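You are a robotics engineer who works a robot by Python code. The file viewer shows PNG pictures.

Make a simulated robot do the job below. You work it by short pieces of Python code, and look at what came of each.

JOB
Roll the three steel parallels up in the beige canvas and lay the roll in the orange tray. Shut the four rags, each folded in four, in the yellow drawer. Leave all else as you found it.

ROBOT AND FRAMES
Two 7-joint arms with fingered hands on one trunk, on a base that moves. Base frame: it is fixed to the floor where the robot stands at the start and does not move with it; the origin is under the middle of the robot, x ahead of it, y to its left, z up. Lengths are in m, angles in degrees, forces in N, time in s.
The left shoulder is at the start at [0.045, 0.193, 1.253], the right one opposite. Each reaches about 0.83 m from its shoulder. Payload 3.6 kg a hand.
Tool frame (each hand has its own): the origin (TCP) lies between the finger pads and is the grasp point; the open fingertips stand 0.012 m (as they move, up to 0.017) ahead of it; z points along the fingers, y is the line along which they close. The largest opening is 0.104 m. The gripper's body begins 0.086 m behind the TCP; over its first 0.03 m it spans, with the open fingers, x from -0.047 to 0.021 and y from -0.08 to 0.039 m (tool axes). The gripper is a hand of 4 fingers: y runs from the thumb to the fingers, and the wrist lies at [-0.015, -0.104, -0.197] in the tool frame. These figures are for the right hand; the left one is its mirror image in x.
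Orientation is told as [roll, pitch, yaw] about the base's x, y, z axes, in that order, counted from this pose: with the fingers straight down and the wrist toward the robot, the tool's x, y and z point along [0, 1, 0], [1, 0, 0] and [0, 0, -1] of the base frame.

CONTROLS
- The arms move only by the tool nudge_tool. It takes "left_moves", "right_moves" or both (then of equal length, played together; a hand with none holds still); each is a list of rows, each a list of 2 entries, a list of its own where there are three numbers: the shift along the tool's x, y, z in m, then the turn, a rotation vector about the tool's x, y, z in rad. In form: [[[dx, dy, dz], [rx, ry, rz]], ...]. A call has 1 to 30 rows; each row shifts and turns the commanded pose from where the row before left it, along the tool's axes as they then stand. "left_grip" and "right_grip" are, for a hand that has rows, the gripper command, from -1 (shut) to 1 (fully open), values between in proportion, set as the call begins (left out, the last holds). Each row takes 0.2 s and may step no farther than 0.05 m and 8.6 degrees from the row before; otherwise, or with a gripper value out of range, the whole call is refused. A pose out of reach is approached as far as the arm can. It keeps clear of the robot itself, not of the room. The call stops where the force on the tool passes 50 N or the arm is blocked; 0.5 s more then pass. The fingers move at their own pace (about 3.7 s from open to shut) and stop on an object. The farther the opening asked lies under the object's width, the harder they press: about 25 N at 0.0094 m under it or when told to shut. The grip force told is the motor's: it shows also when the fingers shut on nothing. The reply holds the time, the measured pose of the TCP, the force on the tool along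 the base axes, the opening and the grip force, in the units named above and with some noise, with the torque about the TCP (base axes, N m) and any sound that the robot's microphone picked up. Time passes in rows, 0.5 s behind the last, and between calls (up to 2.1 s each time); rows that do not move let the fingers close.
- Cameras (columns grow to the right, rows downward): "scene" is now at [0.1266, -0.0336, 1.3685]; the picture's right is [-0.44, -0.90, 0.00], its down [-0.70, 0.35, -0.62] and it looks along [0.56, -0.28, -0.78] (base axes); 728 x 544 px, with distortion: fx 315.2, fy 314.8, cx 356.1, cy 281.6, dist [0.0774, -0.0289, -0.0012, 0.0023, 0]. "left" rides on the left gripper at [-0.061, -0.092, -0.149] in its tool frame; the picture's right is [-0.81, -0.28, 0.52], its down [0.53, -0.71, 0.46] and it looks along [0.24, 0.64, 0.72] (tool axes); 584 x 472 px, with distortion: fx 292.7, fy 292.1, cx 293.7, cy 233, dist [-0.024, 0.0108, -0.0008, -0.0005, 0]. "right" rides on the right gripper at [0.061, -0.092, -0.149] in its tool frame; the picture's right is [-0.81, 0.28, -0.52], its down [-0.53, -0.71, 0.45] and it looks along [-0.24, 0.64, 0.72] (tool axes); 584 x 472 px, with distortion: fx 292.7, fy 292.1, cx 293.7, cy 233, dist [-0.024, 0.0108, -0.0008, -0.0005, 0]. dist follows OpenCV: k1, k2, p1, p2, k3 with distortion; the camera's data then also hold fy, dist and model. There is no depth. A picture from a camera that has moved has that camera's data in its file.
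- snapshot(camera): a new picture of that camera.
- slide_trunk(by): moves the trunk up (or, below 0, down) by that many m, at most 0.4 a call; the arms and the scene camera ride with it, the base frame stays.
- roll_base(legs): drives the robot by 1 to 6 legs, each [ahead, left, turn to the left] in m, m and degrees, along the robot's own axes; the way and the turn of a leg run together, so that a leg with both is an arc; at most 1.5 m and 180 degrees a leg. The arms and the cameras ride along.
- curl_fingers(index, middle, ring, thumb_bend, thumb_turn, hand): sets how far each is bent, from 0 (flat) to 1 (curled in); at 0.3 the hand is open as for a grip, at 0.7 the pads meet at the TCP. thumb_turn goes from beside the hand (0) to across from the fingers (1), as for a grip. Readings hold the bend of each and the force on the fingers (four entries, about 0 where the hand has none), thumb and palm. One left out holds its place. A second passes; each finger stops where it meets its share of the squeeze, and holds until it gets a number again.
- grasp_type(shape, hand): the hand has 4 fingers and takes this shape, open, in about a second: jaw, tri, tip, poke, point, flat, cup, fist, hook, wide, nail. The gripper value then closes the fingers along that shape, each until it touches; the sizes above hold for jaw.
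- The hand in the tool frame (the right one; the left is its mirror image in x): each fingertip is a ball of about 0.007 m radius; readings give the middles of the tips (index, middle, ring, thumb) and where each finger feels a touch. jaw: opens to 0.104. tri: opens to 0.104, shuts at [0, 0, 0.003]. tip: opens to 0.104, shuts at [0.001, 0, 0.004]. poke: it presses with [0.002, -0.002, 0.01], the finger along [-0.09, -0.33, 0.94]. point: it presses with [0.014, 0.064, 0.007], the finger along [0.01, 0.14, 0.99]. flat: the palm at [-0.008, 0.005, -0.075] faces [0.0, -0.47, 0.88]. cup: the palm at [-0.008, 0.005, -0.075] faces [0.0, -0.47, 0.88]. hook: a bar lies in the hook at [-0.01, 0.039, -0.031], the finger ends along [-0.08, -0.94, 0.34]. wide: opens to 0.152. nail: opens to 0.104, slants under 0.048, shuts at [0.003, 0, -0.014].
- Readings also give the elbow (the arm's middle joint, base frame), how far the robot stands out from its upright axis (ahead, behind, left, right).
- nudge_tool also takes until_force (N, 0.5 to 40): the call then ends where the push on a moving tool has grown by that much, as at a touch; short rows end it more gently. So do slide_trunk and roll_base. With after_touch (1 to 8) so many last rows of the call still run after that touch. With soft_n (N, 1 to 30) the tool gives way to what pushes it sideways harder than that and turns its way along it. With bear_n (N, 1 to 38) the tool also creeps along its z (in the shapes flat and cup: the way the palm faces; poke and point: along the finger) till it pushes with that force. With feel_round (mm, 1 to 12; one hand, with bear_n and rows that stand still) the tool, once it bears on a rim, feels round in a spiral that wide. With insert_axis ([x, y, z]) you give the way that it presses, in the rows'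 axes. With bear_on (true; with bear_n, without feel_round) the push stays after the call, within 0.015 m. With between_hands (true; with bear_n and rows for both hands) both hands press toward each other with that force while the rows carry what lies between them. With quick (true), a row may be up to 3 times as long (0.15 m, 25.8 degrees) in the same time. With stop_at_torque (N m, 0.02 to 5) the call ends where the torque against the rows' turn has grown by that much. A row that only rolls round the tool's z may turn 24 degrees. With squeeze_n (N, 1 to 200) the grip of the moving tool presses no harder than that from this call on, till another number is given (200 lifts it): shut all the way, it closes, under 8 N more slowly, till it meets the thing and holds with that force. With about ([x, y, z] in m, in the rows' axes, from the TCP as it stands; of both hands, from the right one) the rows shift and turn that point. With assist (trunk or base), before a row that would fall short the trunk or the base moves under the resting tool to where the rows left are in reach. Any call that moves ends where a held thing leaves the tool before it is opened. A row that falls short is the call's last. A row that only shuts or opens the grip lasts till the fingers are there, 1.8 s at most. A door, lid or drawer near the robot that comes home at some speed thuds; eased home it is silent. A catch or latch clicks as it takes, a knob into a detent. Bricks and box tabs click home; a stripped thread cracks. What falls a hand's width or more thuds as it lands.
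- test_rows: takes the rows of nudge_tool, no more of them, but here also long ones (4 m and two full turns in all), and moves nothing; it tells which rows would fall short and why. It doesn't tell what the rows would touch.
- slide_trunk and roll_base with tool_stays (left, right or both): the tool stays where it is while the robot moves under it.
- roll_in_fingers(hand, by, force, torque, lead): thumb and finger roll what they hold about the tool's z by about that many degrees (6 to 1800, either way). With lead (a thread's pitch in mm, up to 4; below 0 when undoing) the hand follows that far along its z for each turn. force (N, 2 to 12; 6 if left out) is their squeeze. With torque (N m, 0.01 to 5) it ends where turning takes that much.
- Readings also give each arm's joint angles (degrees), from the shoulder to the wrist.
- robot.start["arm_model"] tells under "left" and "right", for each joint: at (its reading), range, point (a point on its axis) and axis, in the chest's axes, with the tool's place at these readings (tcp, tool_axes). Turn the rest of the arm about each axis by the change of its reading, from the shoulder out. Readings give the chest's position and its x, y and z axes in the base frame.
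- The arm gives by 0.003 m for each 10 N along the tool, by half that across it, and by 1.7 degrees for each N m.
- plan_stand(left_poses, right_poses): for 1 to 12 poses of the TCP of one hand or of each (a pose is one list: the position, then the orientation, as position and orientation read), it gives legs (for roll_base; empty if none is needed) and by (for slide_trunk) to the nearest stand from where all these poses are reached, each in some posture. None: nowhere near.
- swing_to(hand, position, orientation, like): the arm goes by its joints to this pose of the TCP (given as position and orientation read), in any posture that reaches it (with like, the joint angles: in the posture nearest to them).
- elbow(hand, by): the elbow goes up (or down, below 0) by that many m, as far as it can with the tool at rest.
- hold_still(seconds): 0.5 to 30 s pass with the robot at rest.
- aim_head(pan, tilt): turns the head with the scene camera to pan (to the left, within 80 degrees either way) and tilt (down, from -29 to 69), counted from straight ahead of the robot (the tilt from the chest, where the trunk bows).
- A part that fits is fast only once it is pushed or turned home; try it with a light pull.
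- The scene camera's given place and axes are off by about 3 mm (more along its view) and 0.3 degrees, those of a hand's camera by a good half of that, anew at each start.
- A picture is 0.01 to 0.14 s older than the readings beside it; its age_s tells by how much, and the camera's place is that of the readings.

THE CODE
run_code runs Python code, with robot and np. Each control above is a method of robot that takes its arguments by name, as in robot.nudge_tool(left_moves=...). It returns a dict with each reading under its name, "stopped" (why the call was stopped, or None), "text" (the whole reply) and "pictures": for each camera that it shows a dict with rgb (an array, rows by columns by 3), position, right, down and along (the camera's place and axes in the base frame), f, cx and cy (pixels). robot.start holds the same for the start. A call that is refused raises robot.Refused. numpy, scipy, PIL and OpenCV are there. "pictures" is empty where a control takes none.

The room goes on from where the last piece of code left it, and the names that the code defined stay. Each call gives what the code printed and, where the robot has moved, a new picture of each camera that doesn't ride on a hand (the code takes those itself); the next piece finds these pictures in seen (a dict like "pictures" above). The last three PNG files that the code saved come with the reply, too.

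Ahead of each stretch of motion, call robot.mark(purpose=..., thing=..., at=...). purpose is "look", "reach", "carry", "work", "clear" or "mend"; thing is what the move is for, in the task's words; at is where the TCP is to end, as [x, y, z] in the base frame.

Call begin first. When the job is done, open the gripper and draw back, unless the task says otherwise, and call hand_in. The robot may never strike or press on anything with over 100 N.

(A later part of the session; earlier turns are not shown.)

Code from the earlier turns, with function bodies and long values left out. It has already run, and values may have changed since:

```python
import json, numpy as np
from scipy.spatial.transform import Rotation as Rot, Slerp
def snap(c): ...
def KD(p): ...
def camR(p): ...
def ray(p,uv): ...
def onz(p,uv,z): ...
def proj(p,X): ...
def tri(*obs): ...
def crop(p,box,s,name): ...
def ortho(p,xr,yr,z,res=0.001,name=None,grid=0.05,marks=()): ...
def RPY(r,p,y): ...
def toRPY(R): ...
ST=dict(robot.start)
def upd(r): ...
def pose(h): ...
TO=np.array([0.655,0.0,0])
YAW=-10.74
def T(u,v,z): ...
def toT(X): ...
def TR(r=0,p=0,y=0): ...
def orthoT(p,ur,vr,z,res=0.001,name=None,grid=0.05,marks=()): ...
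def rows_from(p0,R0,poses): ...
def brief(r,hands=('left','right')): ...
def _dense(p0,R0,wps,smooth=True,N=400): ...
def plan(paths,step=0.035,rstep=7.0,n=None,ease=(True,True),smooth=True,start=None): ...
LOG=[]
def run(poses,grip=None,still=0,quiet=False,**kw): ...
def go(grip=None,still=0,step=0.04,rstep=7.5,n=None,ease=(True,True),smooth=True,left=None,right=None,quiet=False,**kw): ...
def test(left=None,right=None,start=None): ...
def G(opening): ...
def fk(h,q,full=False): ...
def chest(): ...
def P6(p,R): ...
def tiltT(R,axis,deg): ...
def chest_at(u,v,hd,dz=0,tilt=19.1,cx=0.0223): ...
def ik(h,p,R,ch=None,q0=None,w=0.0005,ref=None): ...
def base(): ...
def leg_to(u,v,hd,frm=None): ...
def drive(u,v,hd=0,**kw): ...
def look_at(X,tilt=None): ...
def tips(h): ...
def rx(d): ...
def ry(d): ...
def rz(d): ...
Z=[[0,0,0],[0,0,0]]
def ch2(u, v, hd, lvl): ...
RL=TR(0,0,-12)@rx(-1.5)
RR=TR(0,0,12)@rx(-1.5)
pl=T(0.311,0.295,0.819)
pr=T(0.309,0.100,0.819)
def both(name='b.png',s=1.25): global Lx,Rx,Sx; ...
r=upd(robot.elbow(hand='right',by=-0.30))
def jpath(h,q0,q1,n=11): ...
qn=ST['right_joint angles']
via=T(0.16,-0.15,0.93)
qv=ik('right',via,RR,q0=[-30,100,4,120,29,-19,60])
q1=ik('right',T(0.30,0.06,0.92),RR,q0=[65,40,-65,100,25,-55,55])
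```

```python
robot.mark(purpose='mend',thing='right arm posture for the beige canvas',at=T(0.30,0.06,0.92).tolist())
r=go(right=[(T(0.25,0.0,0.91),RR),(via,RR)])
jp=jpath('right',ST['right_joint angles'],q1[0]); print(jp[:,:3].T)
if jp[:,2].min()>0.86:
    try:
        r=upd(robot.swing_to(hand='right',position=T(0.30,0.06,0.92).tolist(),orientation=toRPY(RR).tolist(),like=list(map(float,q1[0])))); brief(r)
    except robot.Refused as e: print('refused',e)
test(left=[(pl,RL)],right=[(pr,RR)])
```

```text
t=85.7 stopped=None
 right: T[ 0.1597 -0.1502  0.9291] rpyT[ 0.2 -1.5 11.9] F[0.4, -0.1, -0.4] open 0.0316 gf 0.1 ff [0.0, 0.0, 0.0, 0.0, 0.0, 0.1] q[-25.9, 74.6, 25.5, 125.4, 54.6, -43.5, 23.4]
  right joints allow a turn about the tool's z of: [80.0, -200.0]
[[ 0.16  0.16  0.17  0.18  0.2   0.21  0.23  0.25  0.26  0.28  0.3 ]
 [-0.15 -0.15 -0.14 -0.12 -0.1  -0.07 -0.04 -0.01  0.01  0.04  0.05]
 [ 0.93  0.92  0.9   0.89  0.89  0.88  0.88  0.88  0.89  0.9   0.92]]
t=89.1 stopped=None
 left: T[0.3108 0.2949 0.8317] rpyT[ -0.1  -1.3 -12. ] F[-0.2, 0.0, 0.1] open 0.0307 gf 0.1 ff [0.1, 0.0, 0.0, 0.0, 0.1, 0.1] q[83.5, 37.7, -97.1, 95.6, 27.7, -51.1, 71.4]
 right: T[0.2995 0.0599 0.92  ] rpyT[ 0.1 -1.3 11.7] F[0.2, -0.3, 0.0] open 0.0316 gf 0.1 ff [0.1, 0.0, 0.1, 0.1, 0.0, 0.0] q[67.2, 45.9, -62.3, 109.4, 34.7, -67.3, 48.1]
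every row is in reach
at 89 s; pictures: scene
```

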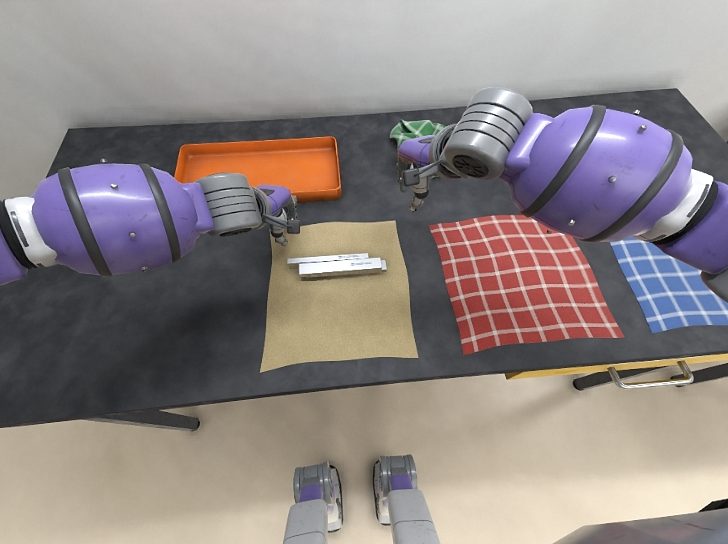

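```python
class Short(Exception): pass
def run(poses,grip=None,still=0,quiet=False,check=True,**kw):
    rows={h:rows_from(*pose(h),ps)+[[[0,0,0],[0,0,0]]]*still for h,ps in poses.items()}
    n=len(next(iter(rows.values()))); i=0
    nc=int(np.ceil(n/30)); sz=int(np.ceil(n/nc))
    while i<n:
        a={h+'_moves':rw[i:i+sz] for h,rw in rows.items()}
        if check:
            t=robot.test_rows(**a)['text']
            if 'fall short' in t or 'every row is in reach' not in t:
                raise Short('\n'.join(l for l in t.split('\n') if 'fingertips' not in l))
        if grip is not None and i==0:
            for h in rows:
                g=grip.get(h) if isinstance(grip,dict) else grip
                if g is not None: a[h+'_grip']=g
        r=upd(robot.nudge_tool(**a,**kw)); LOG.append(r['text']); i+=sz
        if r['stopped']: break
    if not quiet: brief(r,tuple(poses))
    return r
def brief(r,hands=('left','right')):
    s=f"t={r.get('clock')} stopped={r.get('stopped')}"
    for h in hands:
        if h+'_position' in r:
            R=RPY(*r[h+'_orientation']); e=toRPY(Rot.from_euler('z',-YAW,degrees=True).as_matrix()@R)
            s+=f"\n {h}: T{toT(r[h+'_position']).round(4)} rpyT{e.round(1)} F{r[h+'_force']} open {r[h+'_opening']} gf {r[h+'_grasp_force']} ff {r.get(h+'_finger forces')} q{np.round(r[h+'_joint angles']).astype(int).tolist()}"
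    for l in r['text'].split('\n'):
        k=l.split(':')[0]
        if not(k.startswith('left_') or k.startswith('right_') or 'joints allow' in k or l==r.get('stopped') or k in('clock','trunk travel left (down, up)','robot x, y, heading','stands out','chest position','chest axes','head pan, tilt')): s+='\n  '+l
    print(s)
robot.mark(purpose='reach',thing='far edge of the beige canvas',at=pr.tolist())
r=go(left=[(pl+[0,0,0.008],RL),(pl-[0,0,0.003],RL)],right=[(pr+[0,0,0.03],RR),(pr-[0,0,0.003],RR)])
r=upd(robot.nudge_tool(left_moves=[Z]*2,right_moves=[Z]*2,bear_n=3)); brief(r)
print(toT(tips('left')),toT(tips('right')),r.get('left_touch'),r.get('right_touch'))
both()
```

```text
t=90.6 stopped=None
 left: T[0.3112 0.2949 0.8163] rpyT[ -0.   -1.8 -12. ] F[0.0, 0.3, 0.2] open 0.0307 gf 0.1 ff [0.0, 0.0, 0.0, 0.1, 0.0, 0.2] q[82, 37, -97, 94, 25, -50, 72]
 right: T[0.3102 0.1007 0.8161] rpyT[ 0.  -1.7 12.2] F[0.3, 0.0, -0.1] open 0.0316 gf 0.1 ff [0.1, 0.0, 0.1, 0.0, 0.1, 0.0] q[61, 35, -68, 94, 22, -56, 51]
t=91.3 stopped=None
 left: T[0.311  0.2948 0.8132] rpyT[ -0.   -1.8 -12. ] F[-0.2, 0.3, 0.2] open 0.0307 gf 0.2 ff [0.0, 0.0, 0.0, 0.0, 0.1, 0.1] q[81, 37, -97, 93, 25, -49, 72]
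 right: T[0.3102 0.1002 0.8131] rpyT[ 0.  -1.7 12.2] F[0.4, -0.2, 0.2] open 0.0316 gf 0.1 ff [0.1, 0.0, 0.0, 0.0, 0.1, 0.1] q[61, 35, -68, 93, 22, -56, 51]
[[0.3303 0.2812 0.8096]
 [0.334  0.2992 0.8096]
 [0.3079 0.3207 0.8691]
 [0.2881 0.2996 0.8093]] [[0.3307 0.1043 0.8093]
 [0.3064 0.0905 0.86  ]
 [0.3069 0.0734 0.8683]
 [0.2874 0.0954 0.8094]] None None
at 91 s; pictures: scene, b.png
```

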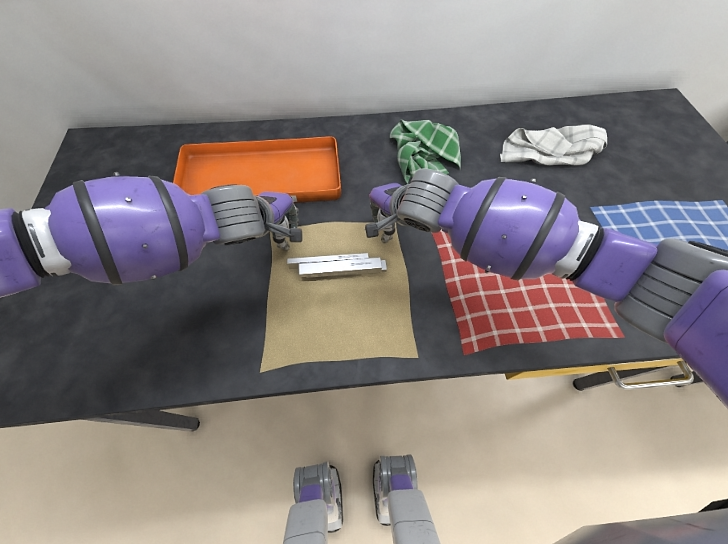

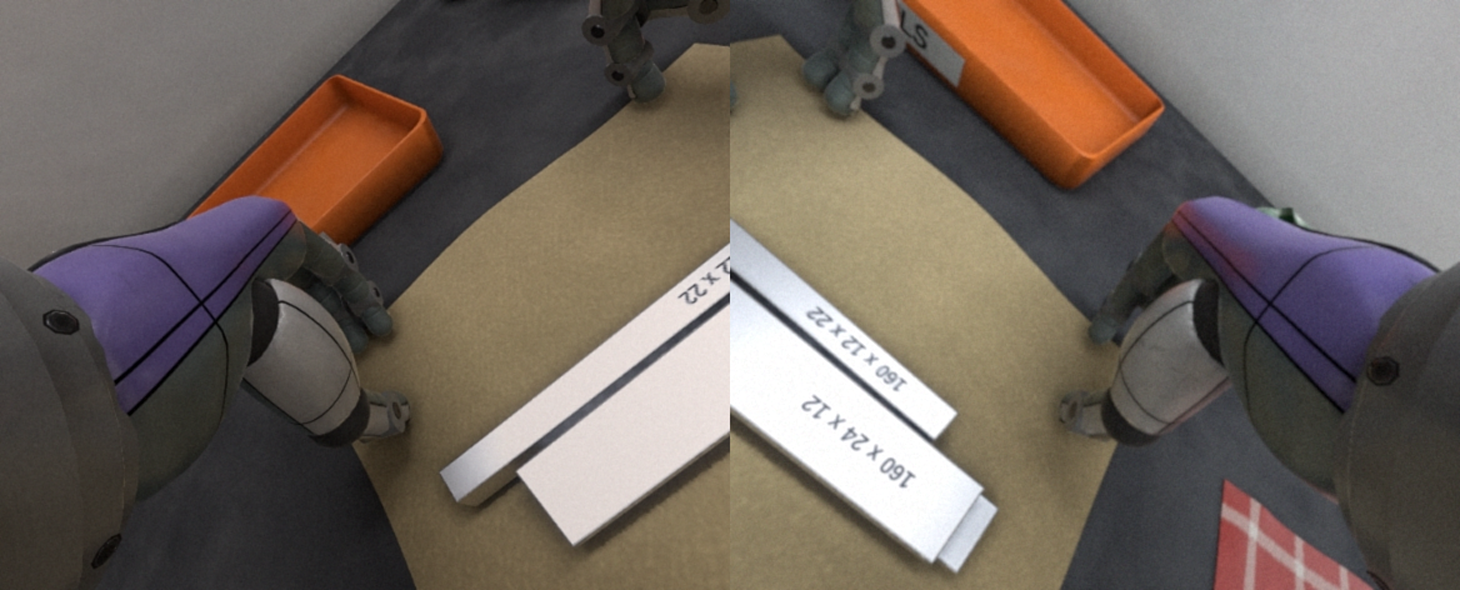

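```python
r=upd(robot.nudge_tool(left_moves=[Z]*3,right_moves=[Z]*3,bear_n=3)); brief(r)
print(r.get('left_touch'),r.get('right_touch'))
robot.mark(purpose='work',thing='far edge of the beige canvas',at=T(0.296,0.295,0.812).tolist())
rows=[[[0,-0.0025,0],[0,0,0]]]*6+[Z]
r=upd(robot.nudge_tool(left_moves=rows,right_moves=rows,left_grip=-1,right_grip=-1,bear_n=3)); brief(r)
print(r['left_fingertips'],r['right_fingertips'],r.get('left_touch'),r.get('right_touch'))
both()
```

```text
t=92.0 stopped=None
 left: T[0.311  0.2947 0.8128] rpyT[ -0.   -1.8 -12. ] F[-0.3, 0.5, 4.5] open 0.0309 gf 0.0 ff [0.0, 0.0, 0.0, 0.0, 0.5, 0.0] q[81, 36, -97, 93, 25, -49, 72]
 right: T[0.3101 0.1004 0.8128] rpyT[ 0.  -1.8 12.2] F[-0.1, -0.3, 4.1] open 0.0321 gf 0.0 ff [0.1, 0.0, 0.0, 0.0, 0.6, 0.1] q[61, 35, -68, 93, 22, -56, 51]
[None, None, None, [-0.0044, -0.0259, 0.0124]] [None, None, None, [0.0029, -0.0259, 0.0126]]
t=94.0 stopped=None
 left: T[0.2958 0.2977 0.8134] rpyT[ -0.   -1.8 -12. ] F[-0.7, 0.6, 5.3] open 0.0 gf 0.5 ff [0.0, 0.1, 0.1, 0.0, 0.1, 0.0] q[80, 38, -97, 97, 23, -51, 74]
 right: T[0.2944 0.0977 0.8129] rpyT[ 0.1 -1.7 12.2] F[-0.9, -0.1, 3.9] open 0.0 gf 0.1 ff [0.0, 0.0, 0.1, 0.0, 0.0, 0.0] q[59, 37, -67, 97, 21, -57, 52]
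[[-0.0086, 0.0006, 0.0045], [0.0081, 0.0008, 0.0052], [0.0247, -0.0066, -0.0561], [0.0004, -0.0079, 0.0043]] [[0.0021, 0.0048, 0.0037], [-0.0086, -0.0043, -0.047], [-0.0255, -0.0072, -0.0554], [-0.0004, -0.0074, 0.0027]] None None
at 94 s; pictures: scene, b.png
```

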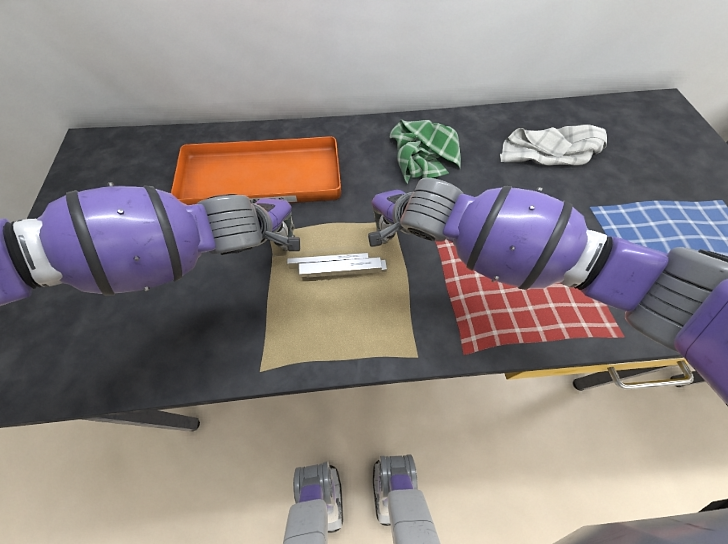

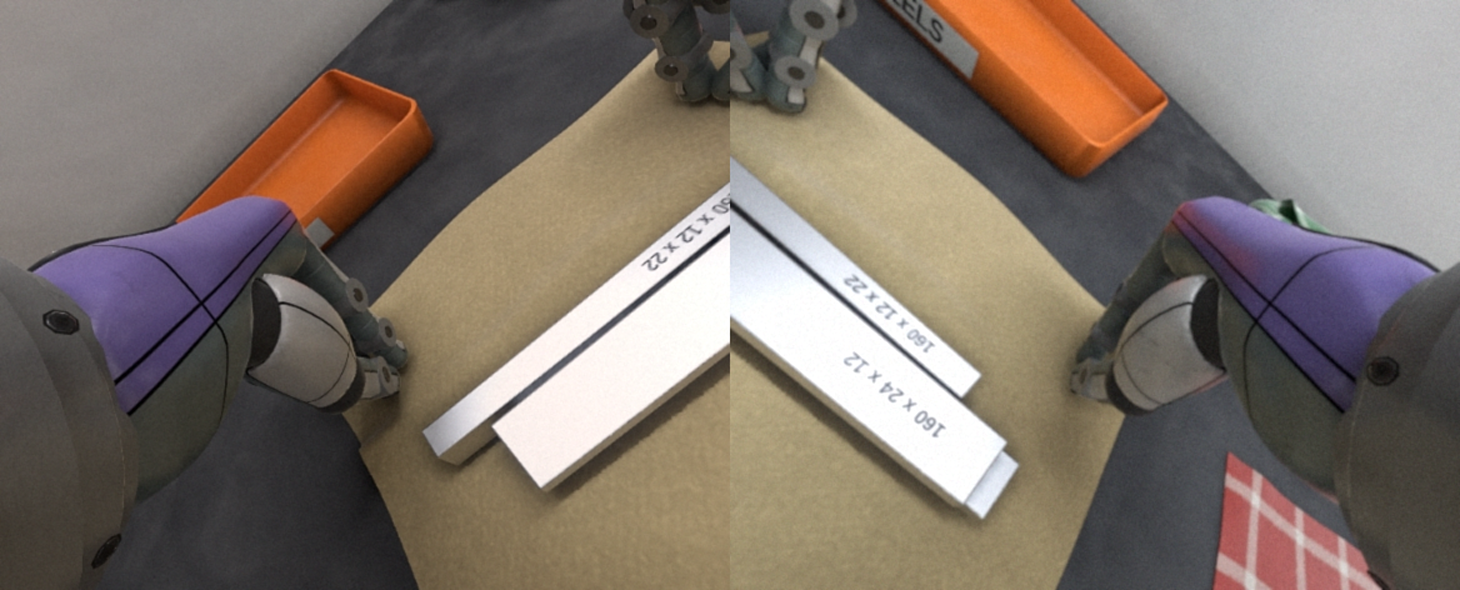

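```python
def rel(h,d,R=None):
    p,R0=pose(h); return (p+T(*d)-TO,R0 if R is None else R)
r=go(left=[rel('left',(0,0,0.015))],right=[rel('right',(0,0,0.015))],n=3)
print(r['left_fingertips'],r['right_fingertips'],r.get('left_touch'),r.get('right_touch'))
both()
```

```text
t=95.0 stopped=None
 left: T[0.2968 0.2986 0.8264] rpyT[  0.   -1.8 -11.9] F[0.0, 0.1, 0.0] open 0.0 gf 16.5 ff [0.1, 0.1, 0.0, 0.1, 0.0, 0.0] q[81, 39, -96, 99, 24, -52, 73]
 right: T[0.2949 0.0969 0.8266] rpyT[ 0.  -1.8 12.2] F[0.3, 0.0, -0.3] open 0.0 gf 4.6 ff [0.1, 0.0, 0.0, 0.0, 0.0, 0.1] q[60, 37, -67, 99, 22, -59, 52]
[[-0.0085, 0.0025, 0.0044], [0.0088, 0.0024, 0.0041], [0.0255, -0.0066, -0.0604], [0.0, -0.0054, 0.0029]] [[0.0053, -0.0065, -0.0004], [-0.0089, -0.0022, -0.0531], [-0.025, -0.0075, -0.0617], [-0.0051, 0.0039, 0.0002]] None None
at 95 s; pictures: scene, b.png
```

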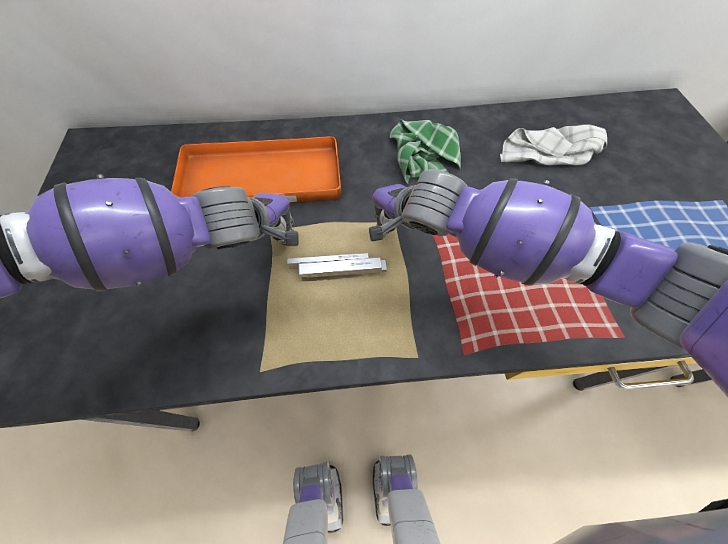

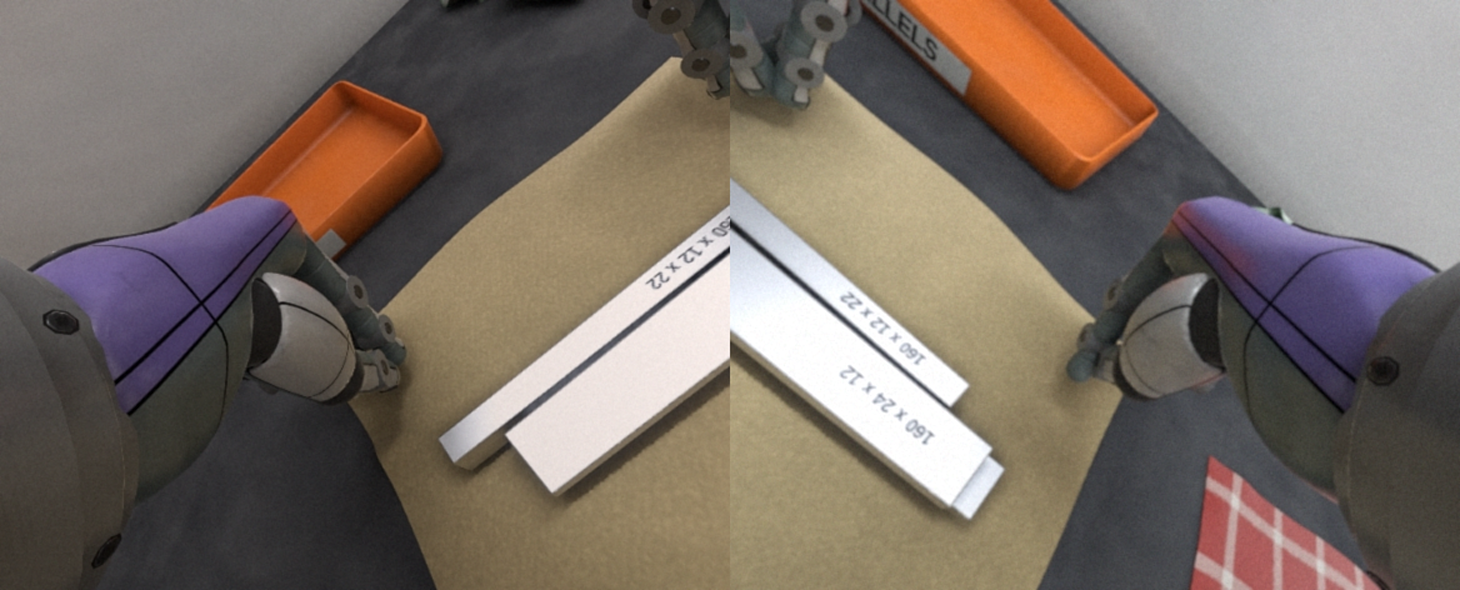

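```python
robot.mark(purpose='mend',thing='far edge of the beige canvas',at=T(0.31,0.295,0.812).tolist())
r=upd(robot.grasp_type(shape='tri',hand='right'))
RL=TR(0,0,-8)@rx(3.5); RR=TR(0,0,8)@rx(3.5)
pl=T(0.3075,0.293,0.8135); pr=T(0.3055,0.103,0.8135)
r=upd(robot.nudge_tool(left_moves=[Z],right_moves=[Z],left_grip=G(0.035),right_grip=G(0.035)))
r=go(left=[(pl+[0,0,0.007],RL),(pl,RL)],right=[(pr+[0,0,0.007],RR),(pr,RR)],n=4)
r=upd(robot.nudge_tool(left_moves=[Z]*4,right_moves=[Z]*4,bear_n=4)); brief(r)
print(r['left_fingertips'],r['right_fingertips']);print(r.get('left_touch'),r.get('right_touch'))
both()
```

```text
t=99.6 stopped=None
 left: T[0.3078 0.2927 0.814 ] rpyT[-0.1  3.5 -8. ] F[0.0, 0.4, 1.6] open 0.0344 gf 0.1 ff [0.1, 0.1, 0.0, 0.0, 0.0, 0.0] q[82, 34, -96, 91, 33, -54, 70]
 right: T[0.306  0.1031 0.814 ] rpyT[-0.1  3.6  7.9] F[-0.1, 0.0, 0.4] open 0.0358 gf 0.0 ff [0.0, 0.0, 0.1, 0.0, 0.1, 0.0] q[62, 32, -66, 91, 26, -63, 51]
t=100.5 stopped=None
 left: T[0.3071 0.2923 0.8138] rpyT[-0.2  3.3 -8. ] F[0.7, 0.3, 3.7] open 0.0358 gf 0.1 ff [0.0, 0.0, 0.0, 0.0, 0.0, 0.0] q[82, 34, -96, 91, 32, -54, 70]
 right: T[0.3064 0.103  0.8139] rpyT[0.  3.2 7.9] F[0.4, -1.0, 4.7] open 0.035 gf 0.1 ff [0.1, 0.0, 0.1, 0.0, 0.1, 0.0] q[62, 32, -66, 92, 25, -63, 51]
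[[-0.0078, 0.025, 0.0039], [0.0081, 0.0249, 0.0038], [0.0244, -0.0074, -0.055], [-0.0001, -0.026, 0.0024]] [[0.0092, 0.024, 0.0038], [-0.0095, 0.0244, 0.0037], [-0.0261, -0.0072, -0.0551], [0.0005, -0.0255, 0.0033]]
None None
at 101 s; pictures: scene, b.png
```

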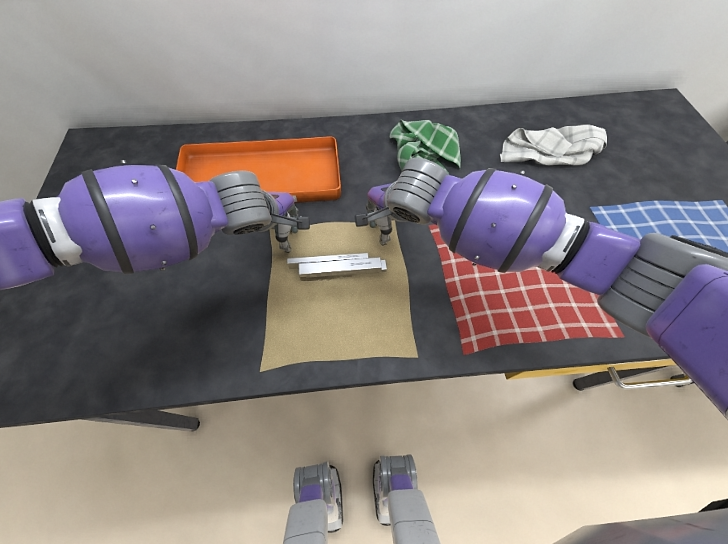

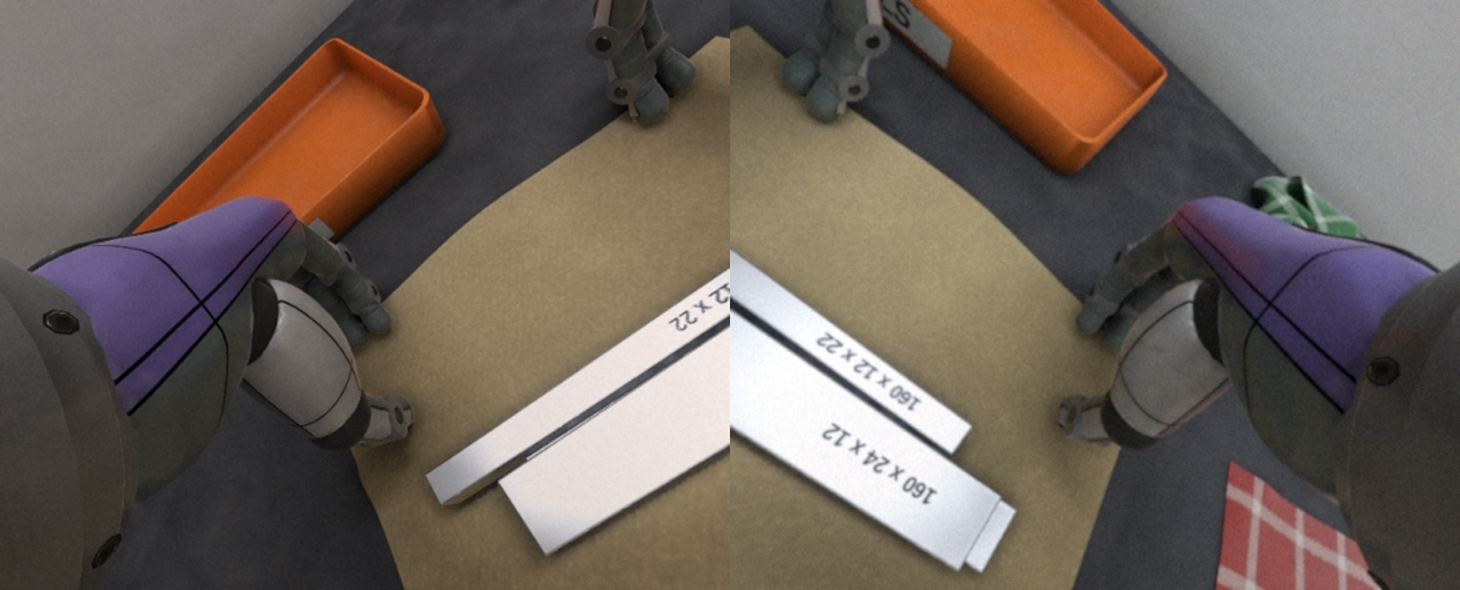

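```python
robot.mark(purpose='work',thing='far edge of the beige canvas',at=T(0.292,0.295,0.812).tolist())
rows=[[[0,-0.0025,0],[0,0,0]]]*6+[Z]*3
r=upd(robot.nudge_tool(left_moves=rows,right_moves=rows,left_grip=-1,right_grip=-1,bear_n=4)); brief(r)
print(r['left_fingertips'],r['right_fingertips'],r.get('left_touch'),r.get('right_touch'))
both()
```

```text
t=102.8 stopped=None
 left: T[0.2921 0.2952 0.8122] rpyT[ 0.   3.6 -8. ] F[0.3, -0.4, 1.2] open 0.0 gf 24.9 ff [0.0, 0.1, 0.0, 0.0, 0.0, 0.0] q[81, 36, -96, 95, 31, -56, 72]
 right: T[0.2907 0.1013 0.8123] rpyT[-0.1  3.6  8. ] F[-0.5, 0.1, 4.0] open 0.0 gf 25.3 ff [0.0, 0.0, 0.0, 0.1, 0.0, 0.0] q[60, 34, -66, 95, 24, -64, 53]
[[-0.0083, -0.0017, 0.0039], [0.0064, 0.0, 0.0039], [0.025, -0.0075, -0.0583], [0.0005, -0.0055, 0.0031]] [[0.0095, 0.0013, 0.0038], [-0.0091, 0.0005, 0.0039], [-0.0253, -0.0069, -0.056], [-0.0004, -0.0052, 0.0044]] None None
at 103 s; pictures: scene, b.png
```

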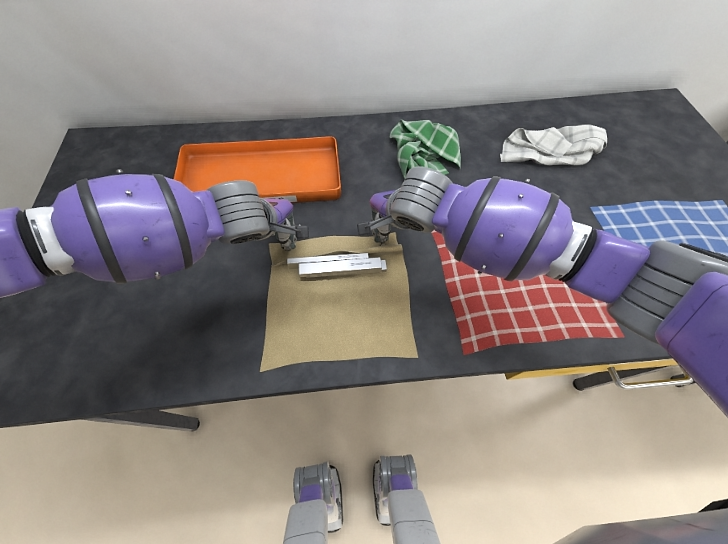

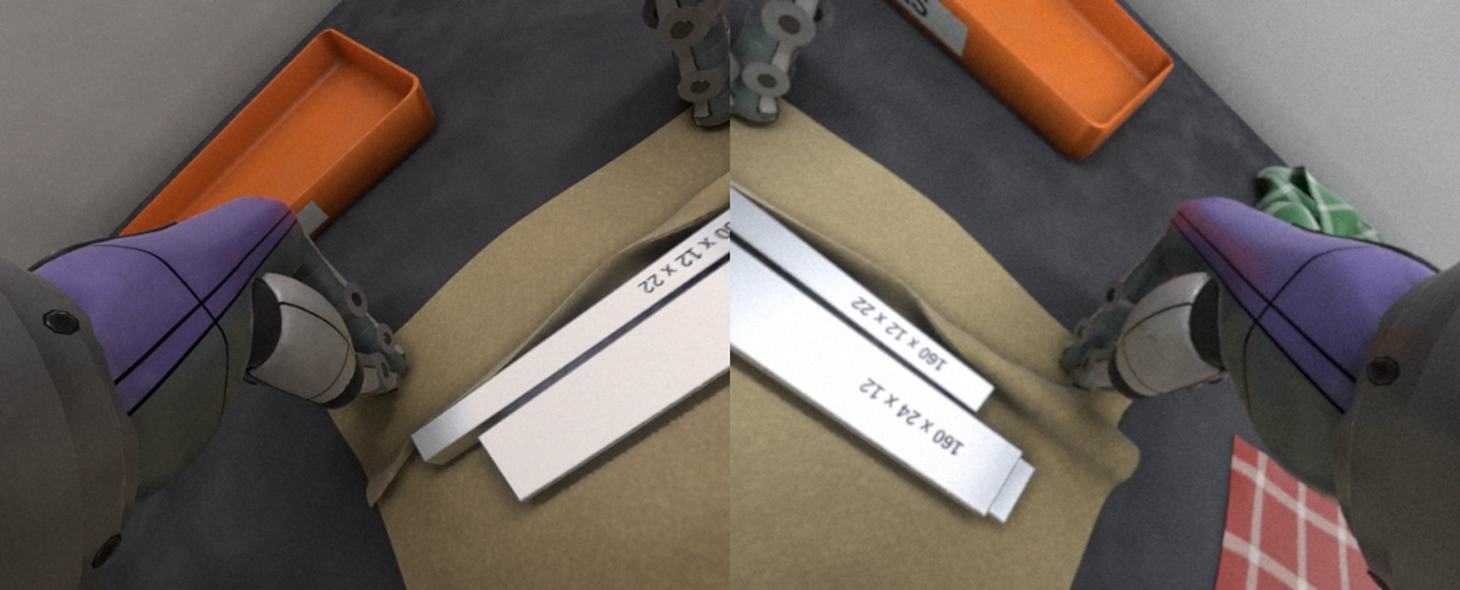

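```python
for t in LOG[-1:]: pass
print(r['left_wrist_torque'],r['right_wrist_torque'])
r=go(left=[rel('left',(0,0,0.014))],right=[rel('right',(0,0,0.014))],n=3)
print(r['left_fingertips'],r['right_fingertips'],r['left_wrist_torque'],r['right_wrist_torque'])
both()
orthoT(Sx,(0.0,0.4),(0.0,0.4),0.801,res=0.0005,name='c.png',grid=0.02)
```

```text
[-0.01, -0.01, 0.0] [0.0, 0.1, -0.01]
t=104.3 stopped=None
 left: T[0.2919 0.2953 0.8254] rpyT[ 0.   3.6 -8. ] F[0.0, 0.3, -0.5] open 0.0 gf 10.8 ff [0.0, 0.0, 0.0, 0.0, 0.0, 0.0] q[82, 37, -95, 97, 32, -57, 71]
 right: T[0.2905 0.1002 0.8239] rpyT[-0.1  3.6  7.9] F[0.4, -0.1, -0.2] open 0.0 gf 11.2 ff [0.1, 0.0, 0.0, 0.0, 0.0, 0.0] q[61, 34, -66, 97, 25, -66, 52]
[[-0.0092, 0.0031, 0.0037], [0.0093, 0.0027, 0.0046], [0.0252, -0.0077, -0.0598], [0.0, -0.0049, 0.0034]] [[0.0084, 0.0028, 0.0046], [-0.0095, 0.0015, 0.0028], [-0.0251, -0.0059, -0.0628], [0.0011, -0.0039, 0.0012]] [-0.05, -0.02, -0.01] [0.02, 0.06, 0.0]
at 105 s; pictures: scene, b.png, c.png
```

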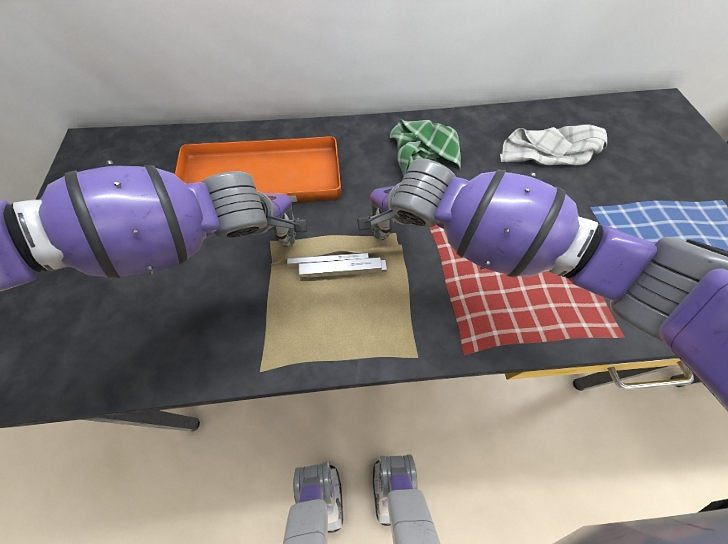

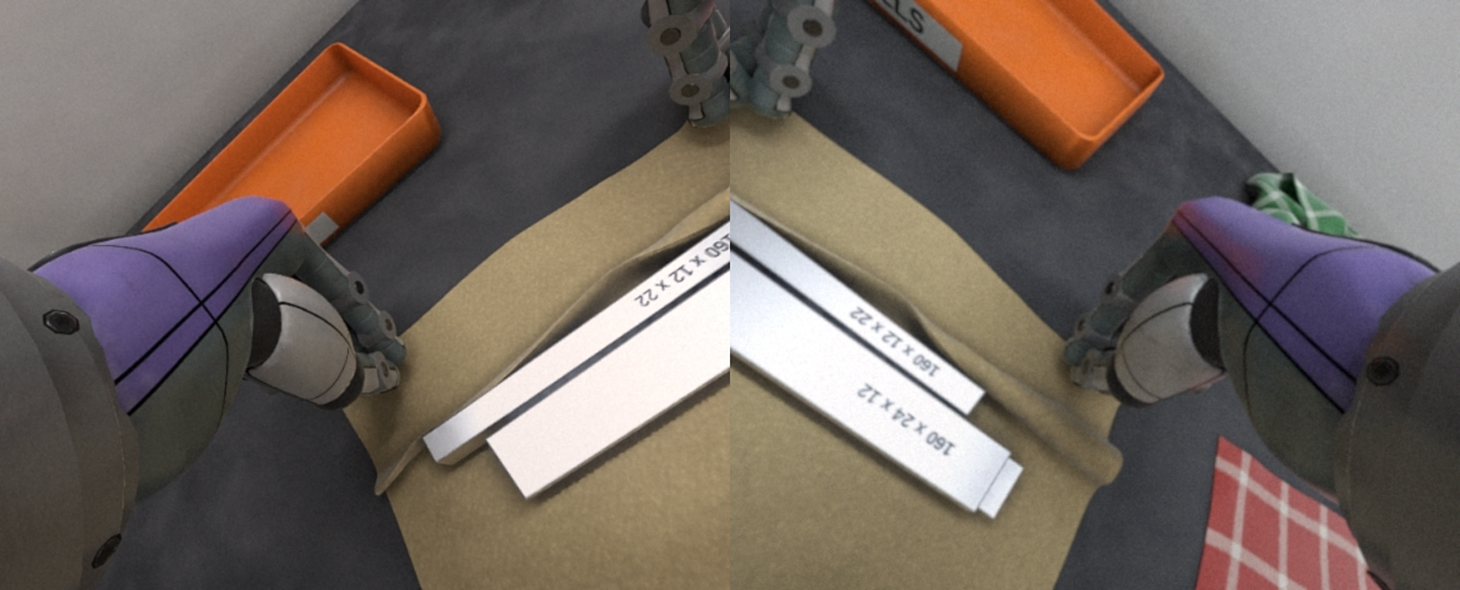

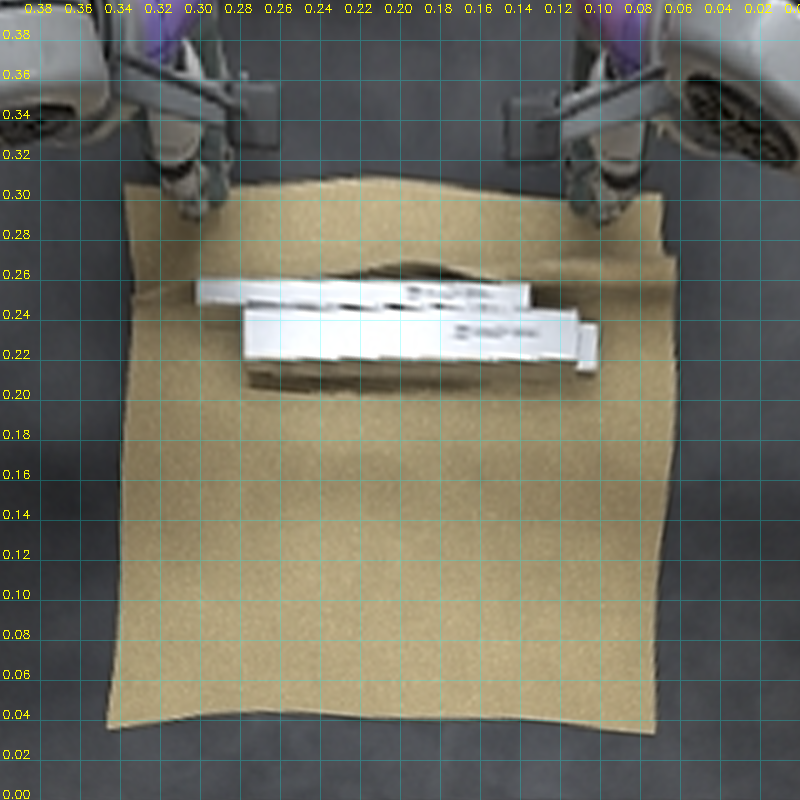

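```python
robot.mark(purpose='mend',thing='far edge of the beige canvas',at=T(0.323,0.295,0.812).tolist())
RL=TR(0,0,-8)@rx(-0.4); RR=TR(0,0,8)@rx(-0.4)
r=go(left=[(T(0.293,0.295,0.8125),RL)],right=[(T(0.292,0.101,0.8125),RR)],n=3,quiet=True)
r=go(left=[rel('left',(0.031,0,0))],right=[rel('right',(0.031,0,0))],n=5,bear_n=2.5)
pl=T(0.306,0.293,0.8130); pr=T(0.304,0.103,0.8130)
r=go(left=[rel('left',(0,0,0.010))],right=[rel('right',(0,0,0.010))],n=2,quiet=True)
r=go(left=[(pl+[0,0,0.009],RL)],right=[(pr+[0,0,0.009],RR)],n=6,grip=G(0.038))
both()
orthoT(Sx,(0.0,0.4),(0.0,0.4),0.801,res=0.0005,name='c.png',grid=0.02,marks=np.r_[toT(tips('left')),toT(tips('right'))])
```

```text
t=107.3 stopped=None
 left: T[0.3243 0.2948 0.8109] rpyT[ 0.2 -0.4 -8.1] F[-0.6, 0.3, 2.1] open 0.0 gf 24.7 ff [0.1, 0.1, 0.0, 0.1, 0.0, 0.0] q[80, 34, -94, 89, 27, -52, 71]
 right: T[0.3226 0.1022 0.8114] rpyT[ 0.2 -0.3  8. ] F[-0.2, -0.1, 1.5] open 0.0 gf 25.1 ff [0.1, 0.1, 0.0, 0.0, 0.0, 0.0] q[61, 31, -65, 89, 22, -59, 51]
t=110.1 stopped=None
 left: T[0.3059 0.2929 0.822 ] rpyT[ 0.2 -0.4 -8.1] F[-0.1, 0.2, 0.0] open 0.0393 gf 0.0 ff [0.0, 0.0, 0.1, 0.0, 0.0, 0.0] q[80, 36, -93, 95, 26, -56, 73]
 right: T[0.3038 0.1032 0.8219] rpyT[ 0.1 -0.3  8. ] F[0.5, -0.2, 0.1] open 0.037 gf 0.0 ff [0.1, 0.0, 0.1, 0.0, 0.0, 0.0] q[59, 34, -65, 96, 21, -62, 53]
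at 110 s; pictures: scene, b.png, c.png
```

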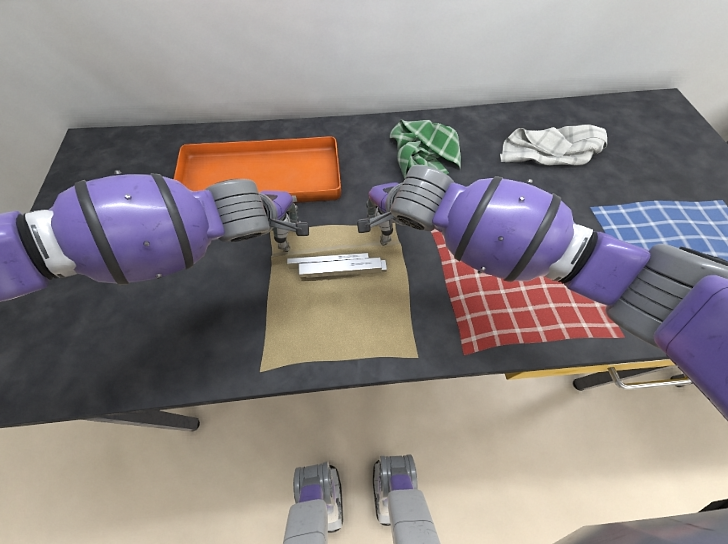

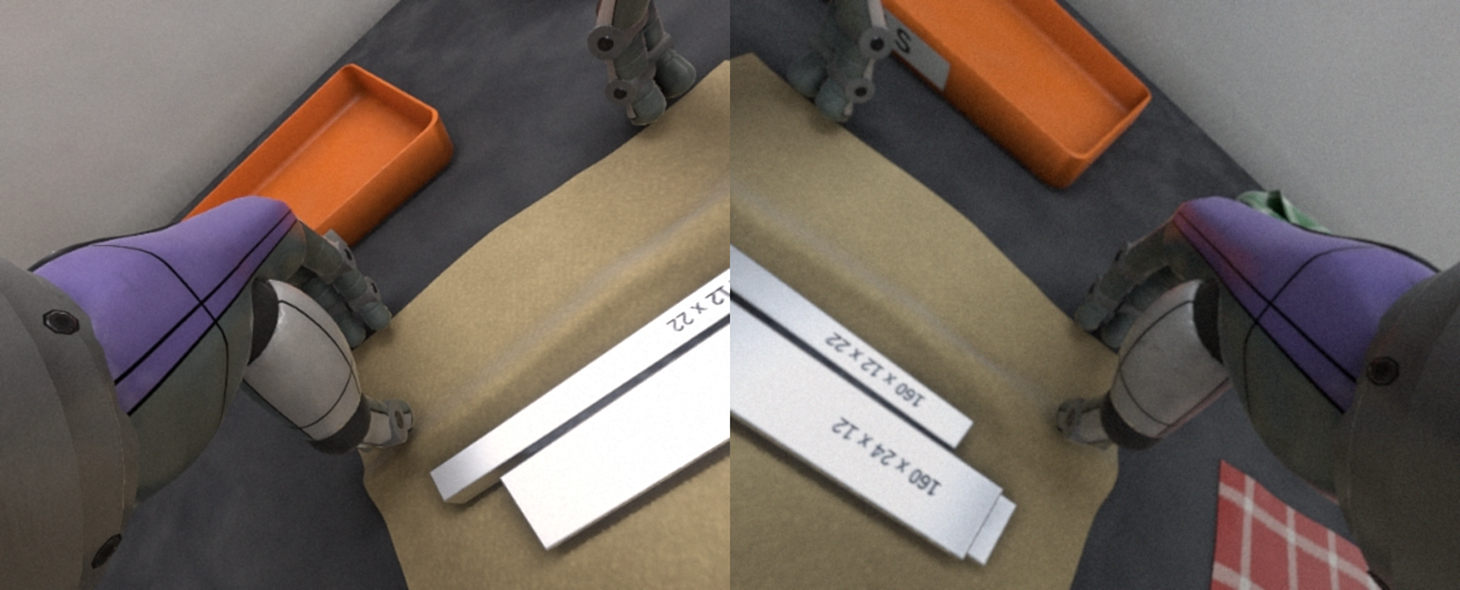

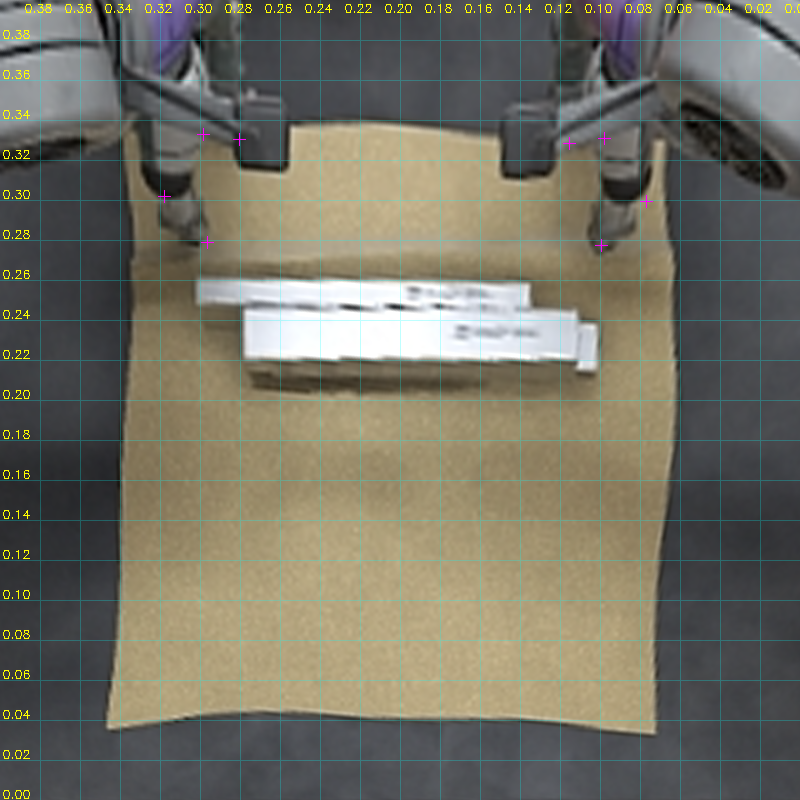

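```python
robot.mark(purpose='reach',thing='far edge of the beige canvas',at=T(0.302,0.293,0.812).tolist())
tq0={h:np.array(ST[h+'_wrist_torque']) for h in('left','right')}
r=go(left=[(T(0.302,0.293,0.8120),RL)],right=[(T(0.300,0.103,0.8120),RR)],n=3,quiet=True)
r=upd(robot.nudge_tool(left_moves=[Z]*3,right_moves=[Z]*3,bear_n=7)); brief(r)
for h in('left','right'):
    tq=np.array(ST[h+'_wrist_torque'])-tq0[h]; F=np.array(ST[h+'_force']); p,R=pose(h)
    print(h,'torque tool',R.T@tq,'F tool',R.T@F,ST[h+'_fingertips'],r.get(h+'_touch'))
```

```text
t=112.0 stopped=None
 left: T[0.3027 0.2926 0.8124] rpyT[-0.4 -0.3 -8.1] F[-0.6, 1.3, 9.6] open 0.0377 gf 0.0 ff [0.0, 0.1, 0.1, 0.1, 2.2, 0.0] q[78, 36, -93, 94, 25, -54, 73]
 right: T[0.3002 0.1033 0.8124] rpyT[-0.  -0.7  8. ] F[0.0, -0.6, 7.9] open 0.0389 gf 0.0 ff [0.1, 0.0, 0.0, 0.1, 1.4, 0.0] q[58, 33, -65, 95, 19, -61, 54]
left torque tool [ 0.2559 -0.0555  0.0179] F tool [ 0.9702 -0.9367 -9.612 ] [[-0.0087, 0.0261, 0.0036], [0.0099, 0.0265, 0.0036], [0.0242, -0.0071, -0.0548], [-0.0001, -0.0272, 0.0035]] [None, None, None, [-0.0029, -0.0316, 0.0121]]
right torque tool [ 0.118  -0.0455 -0.0106] F tool [-0.5993  0.1248 -7.8991] [[0.0077, 0.0261, 0.004], [-0.009, 0.0264, 0.0045], [-0.025, -0.0078, -0.0556], [-0.0002, -0.0268, 0.0031]] [None, None, None, [0.0031, -0.0313, 0.0115]]
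at 112 s; pictures: scene
```

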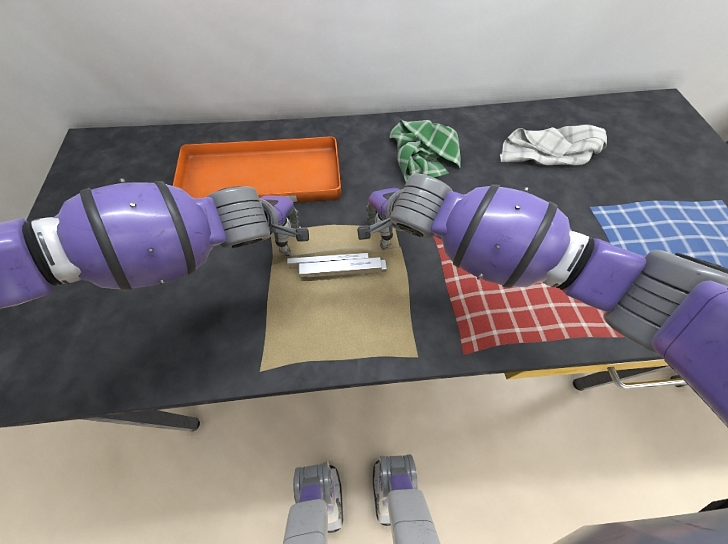

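```python
def cop(h):
    tq=np.array(ST[h+'_wrist_torque'])-tq0[h]; F=np.array(ST.get(h+'_force')); p,R=pose(h); t=R.T@tq; f=R.T@F
    return round((t[0]+0.012*f[1])/f[2],4), round(-(t[1]-0.012*f[0])/f[2],4), round(f[2],1)
r=upd(robot.nudge_tool(left_moves=[[[0,0,0],[np.radians(1.0),0,0]],Z,Z],right_moves=[[[0,0,0],[np.radians(0.7),0,0]],Z,Z],bear_n=7)); brief(r)
print(cop('left'),cop('right'))
if abs(cop('left')[0])<0.018 and abs(cop('right')[0])<0.018:
    robot.mark(purpose='work',thing='far edge of the beige canvas',at=T(0.29,0.295,0.812).tolist())
    rows=[[[0,-0.0022,0],[0,0,0]]]*6+[Z]*3
    r=upd(robot.nudge_tool(left_moves=rows,right_moves=rows,left_grip=-1,right_grip=-1,bear_n=7)); brief(r)
    print(r['left_fingertips'],r['right_fingertips'],r.get('left_touch'),r.get('right_touch'))
both()
```

```text
t=113.1 stopped=None
 left: T[0.3035 0.2922 0.8123] rpyT[-0.6  0.2 -8.1] F[0.1, -0.3, 5.5] open 0.0386 gf 0.1 ff [0.1, 0.0, 0.0, 0.0, 0.0, 0.1] q[78, 36, -93, 94, 26, -54, 72]
 right: T[0.3006 0.1027 0.8119] rpyT[-0.3 -0.3  8.1] F[1.2, -0.1, 4.5] open 0.0363 gf 3.8 ff [0.1, 0.1, 0.0, 0.0, 0.1, 0.0] q[58, 33, -65, 95, 20, -62, 53]
(np.float64(0.0231), np.float64(0.0049), np.float64(-5.5)) (np.float64(0.0211), np.float64(0.0035), np.float64(-4.5))
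at 113 s; pictures: scene, b.png
```

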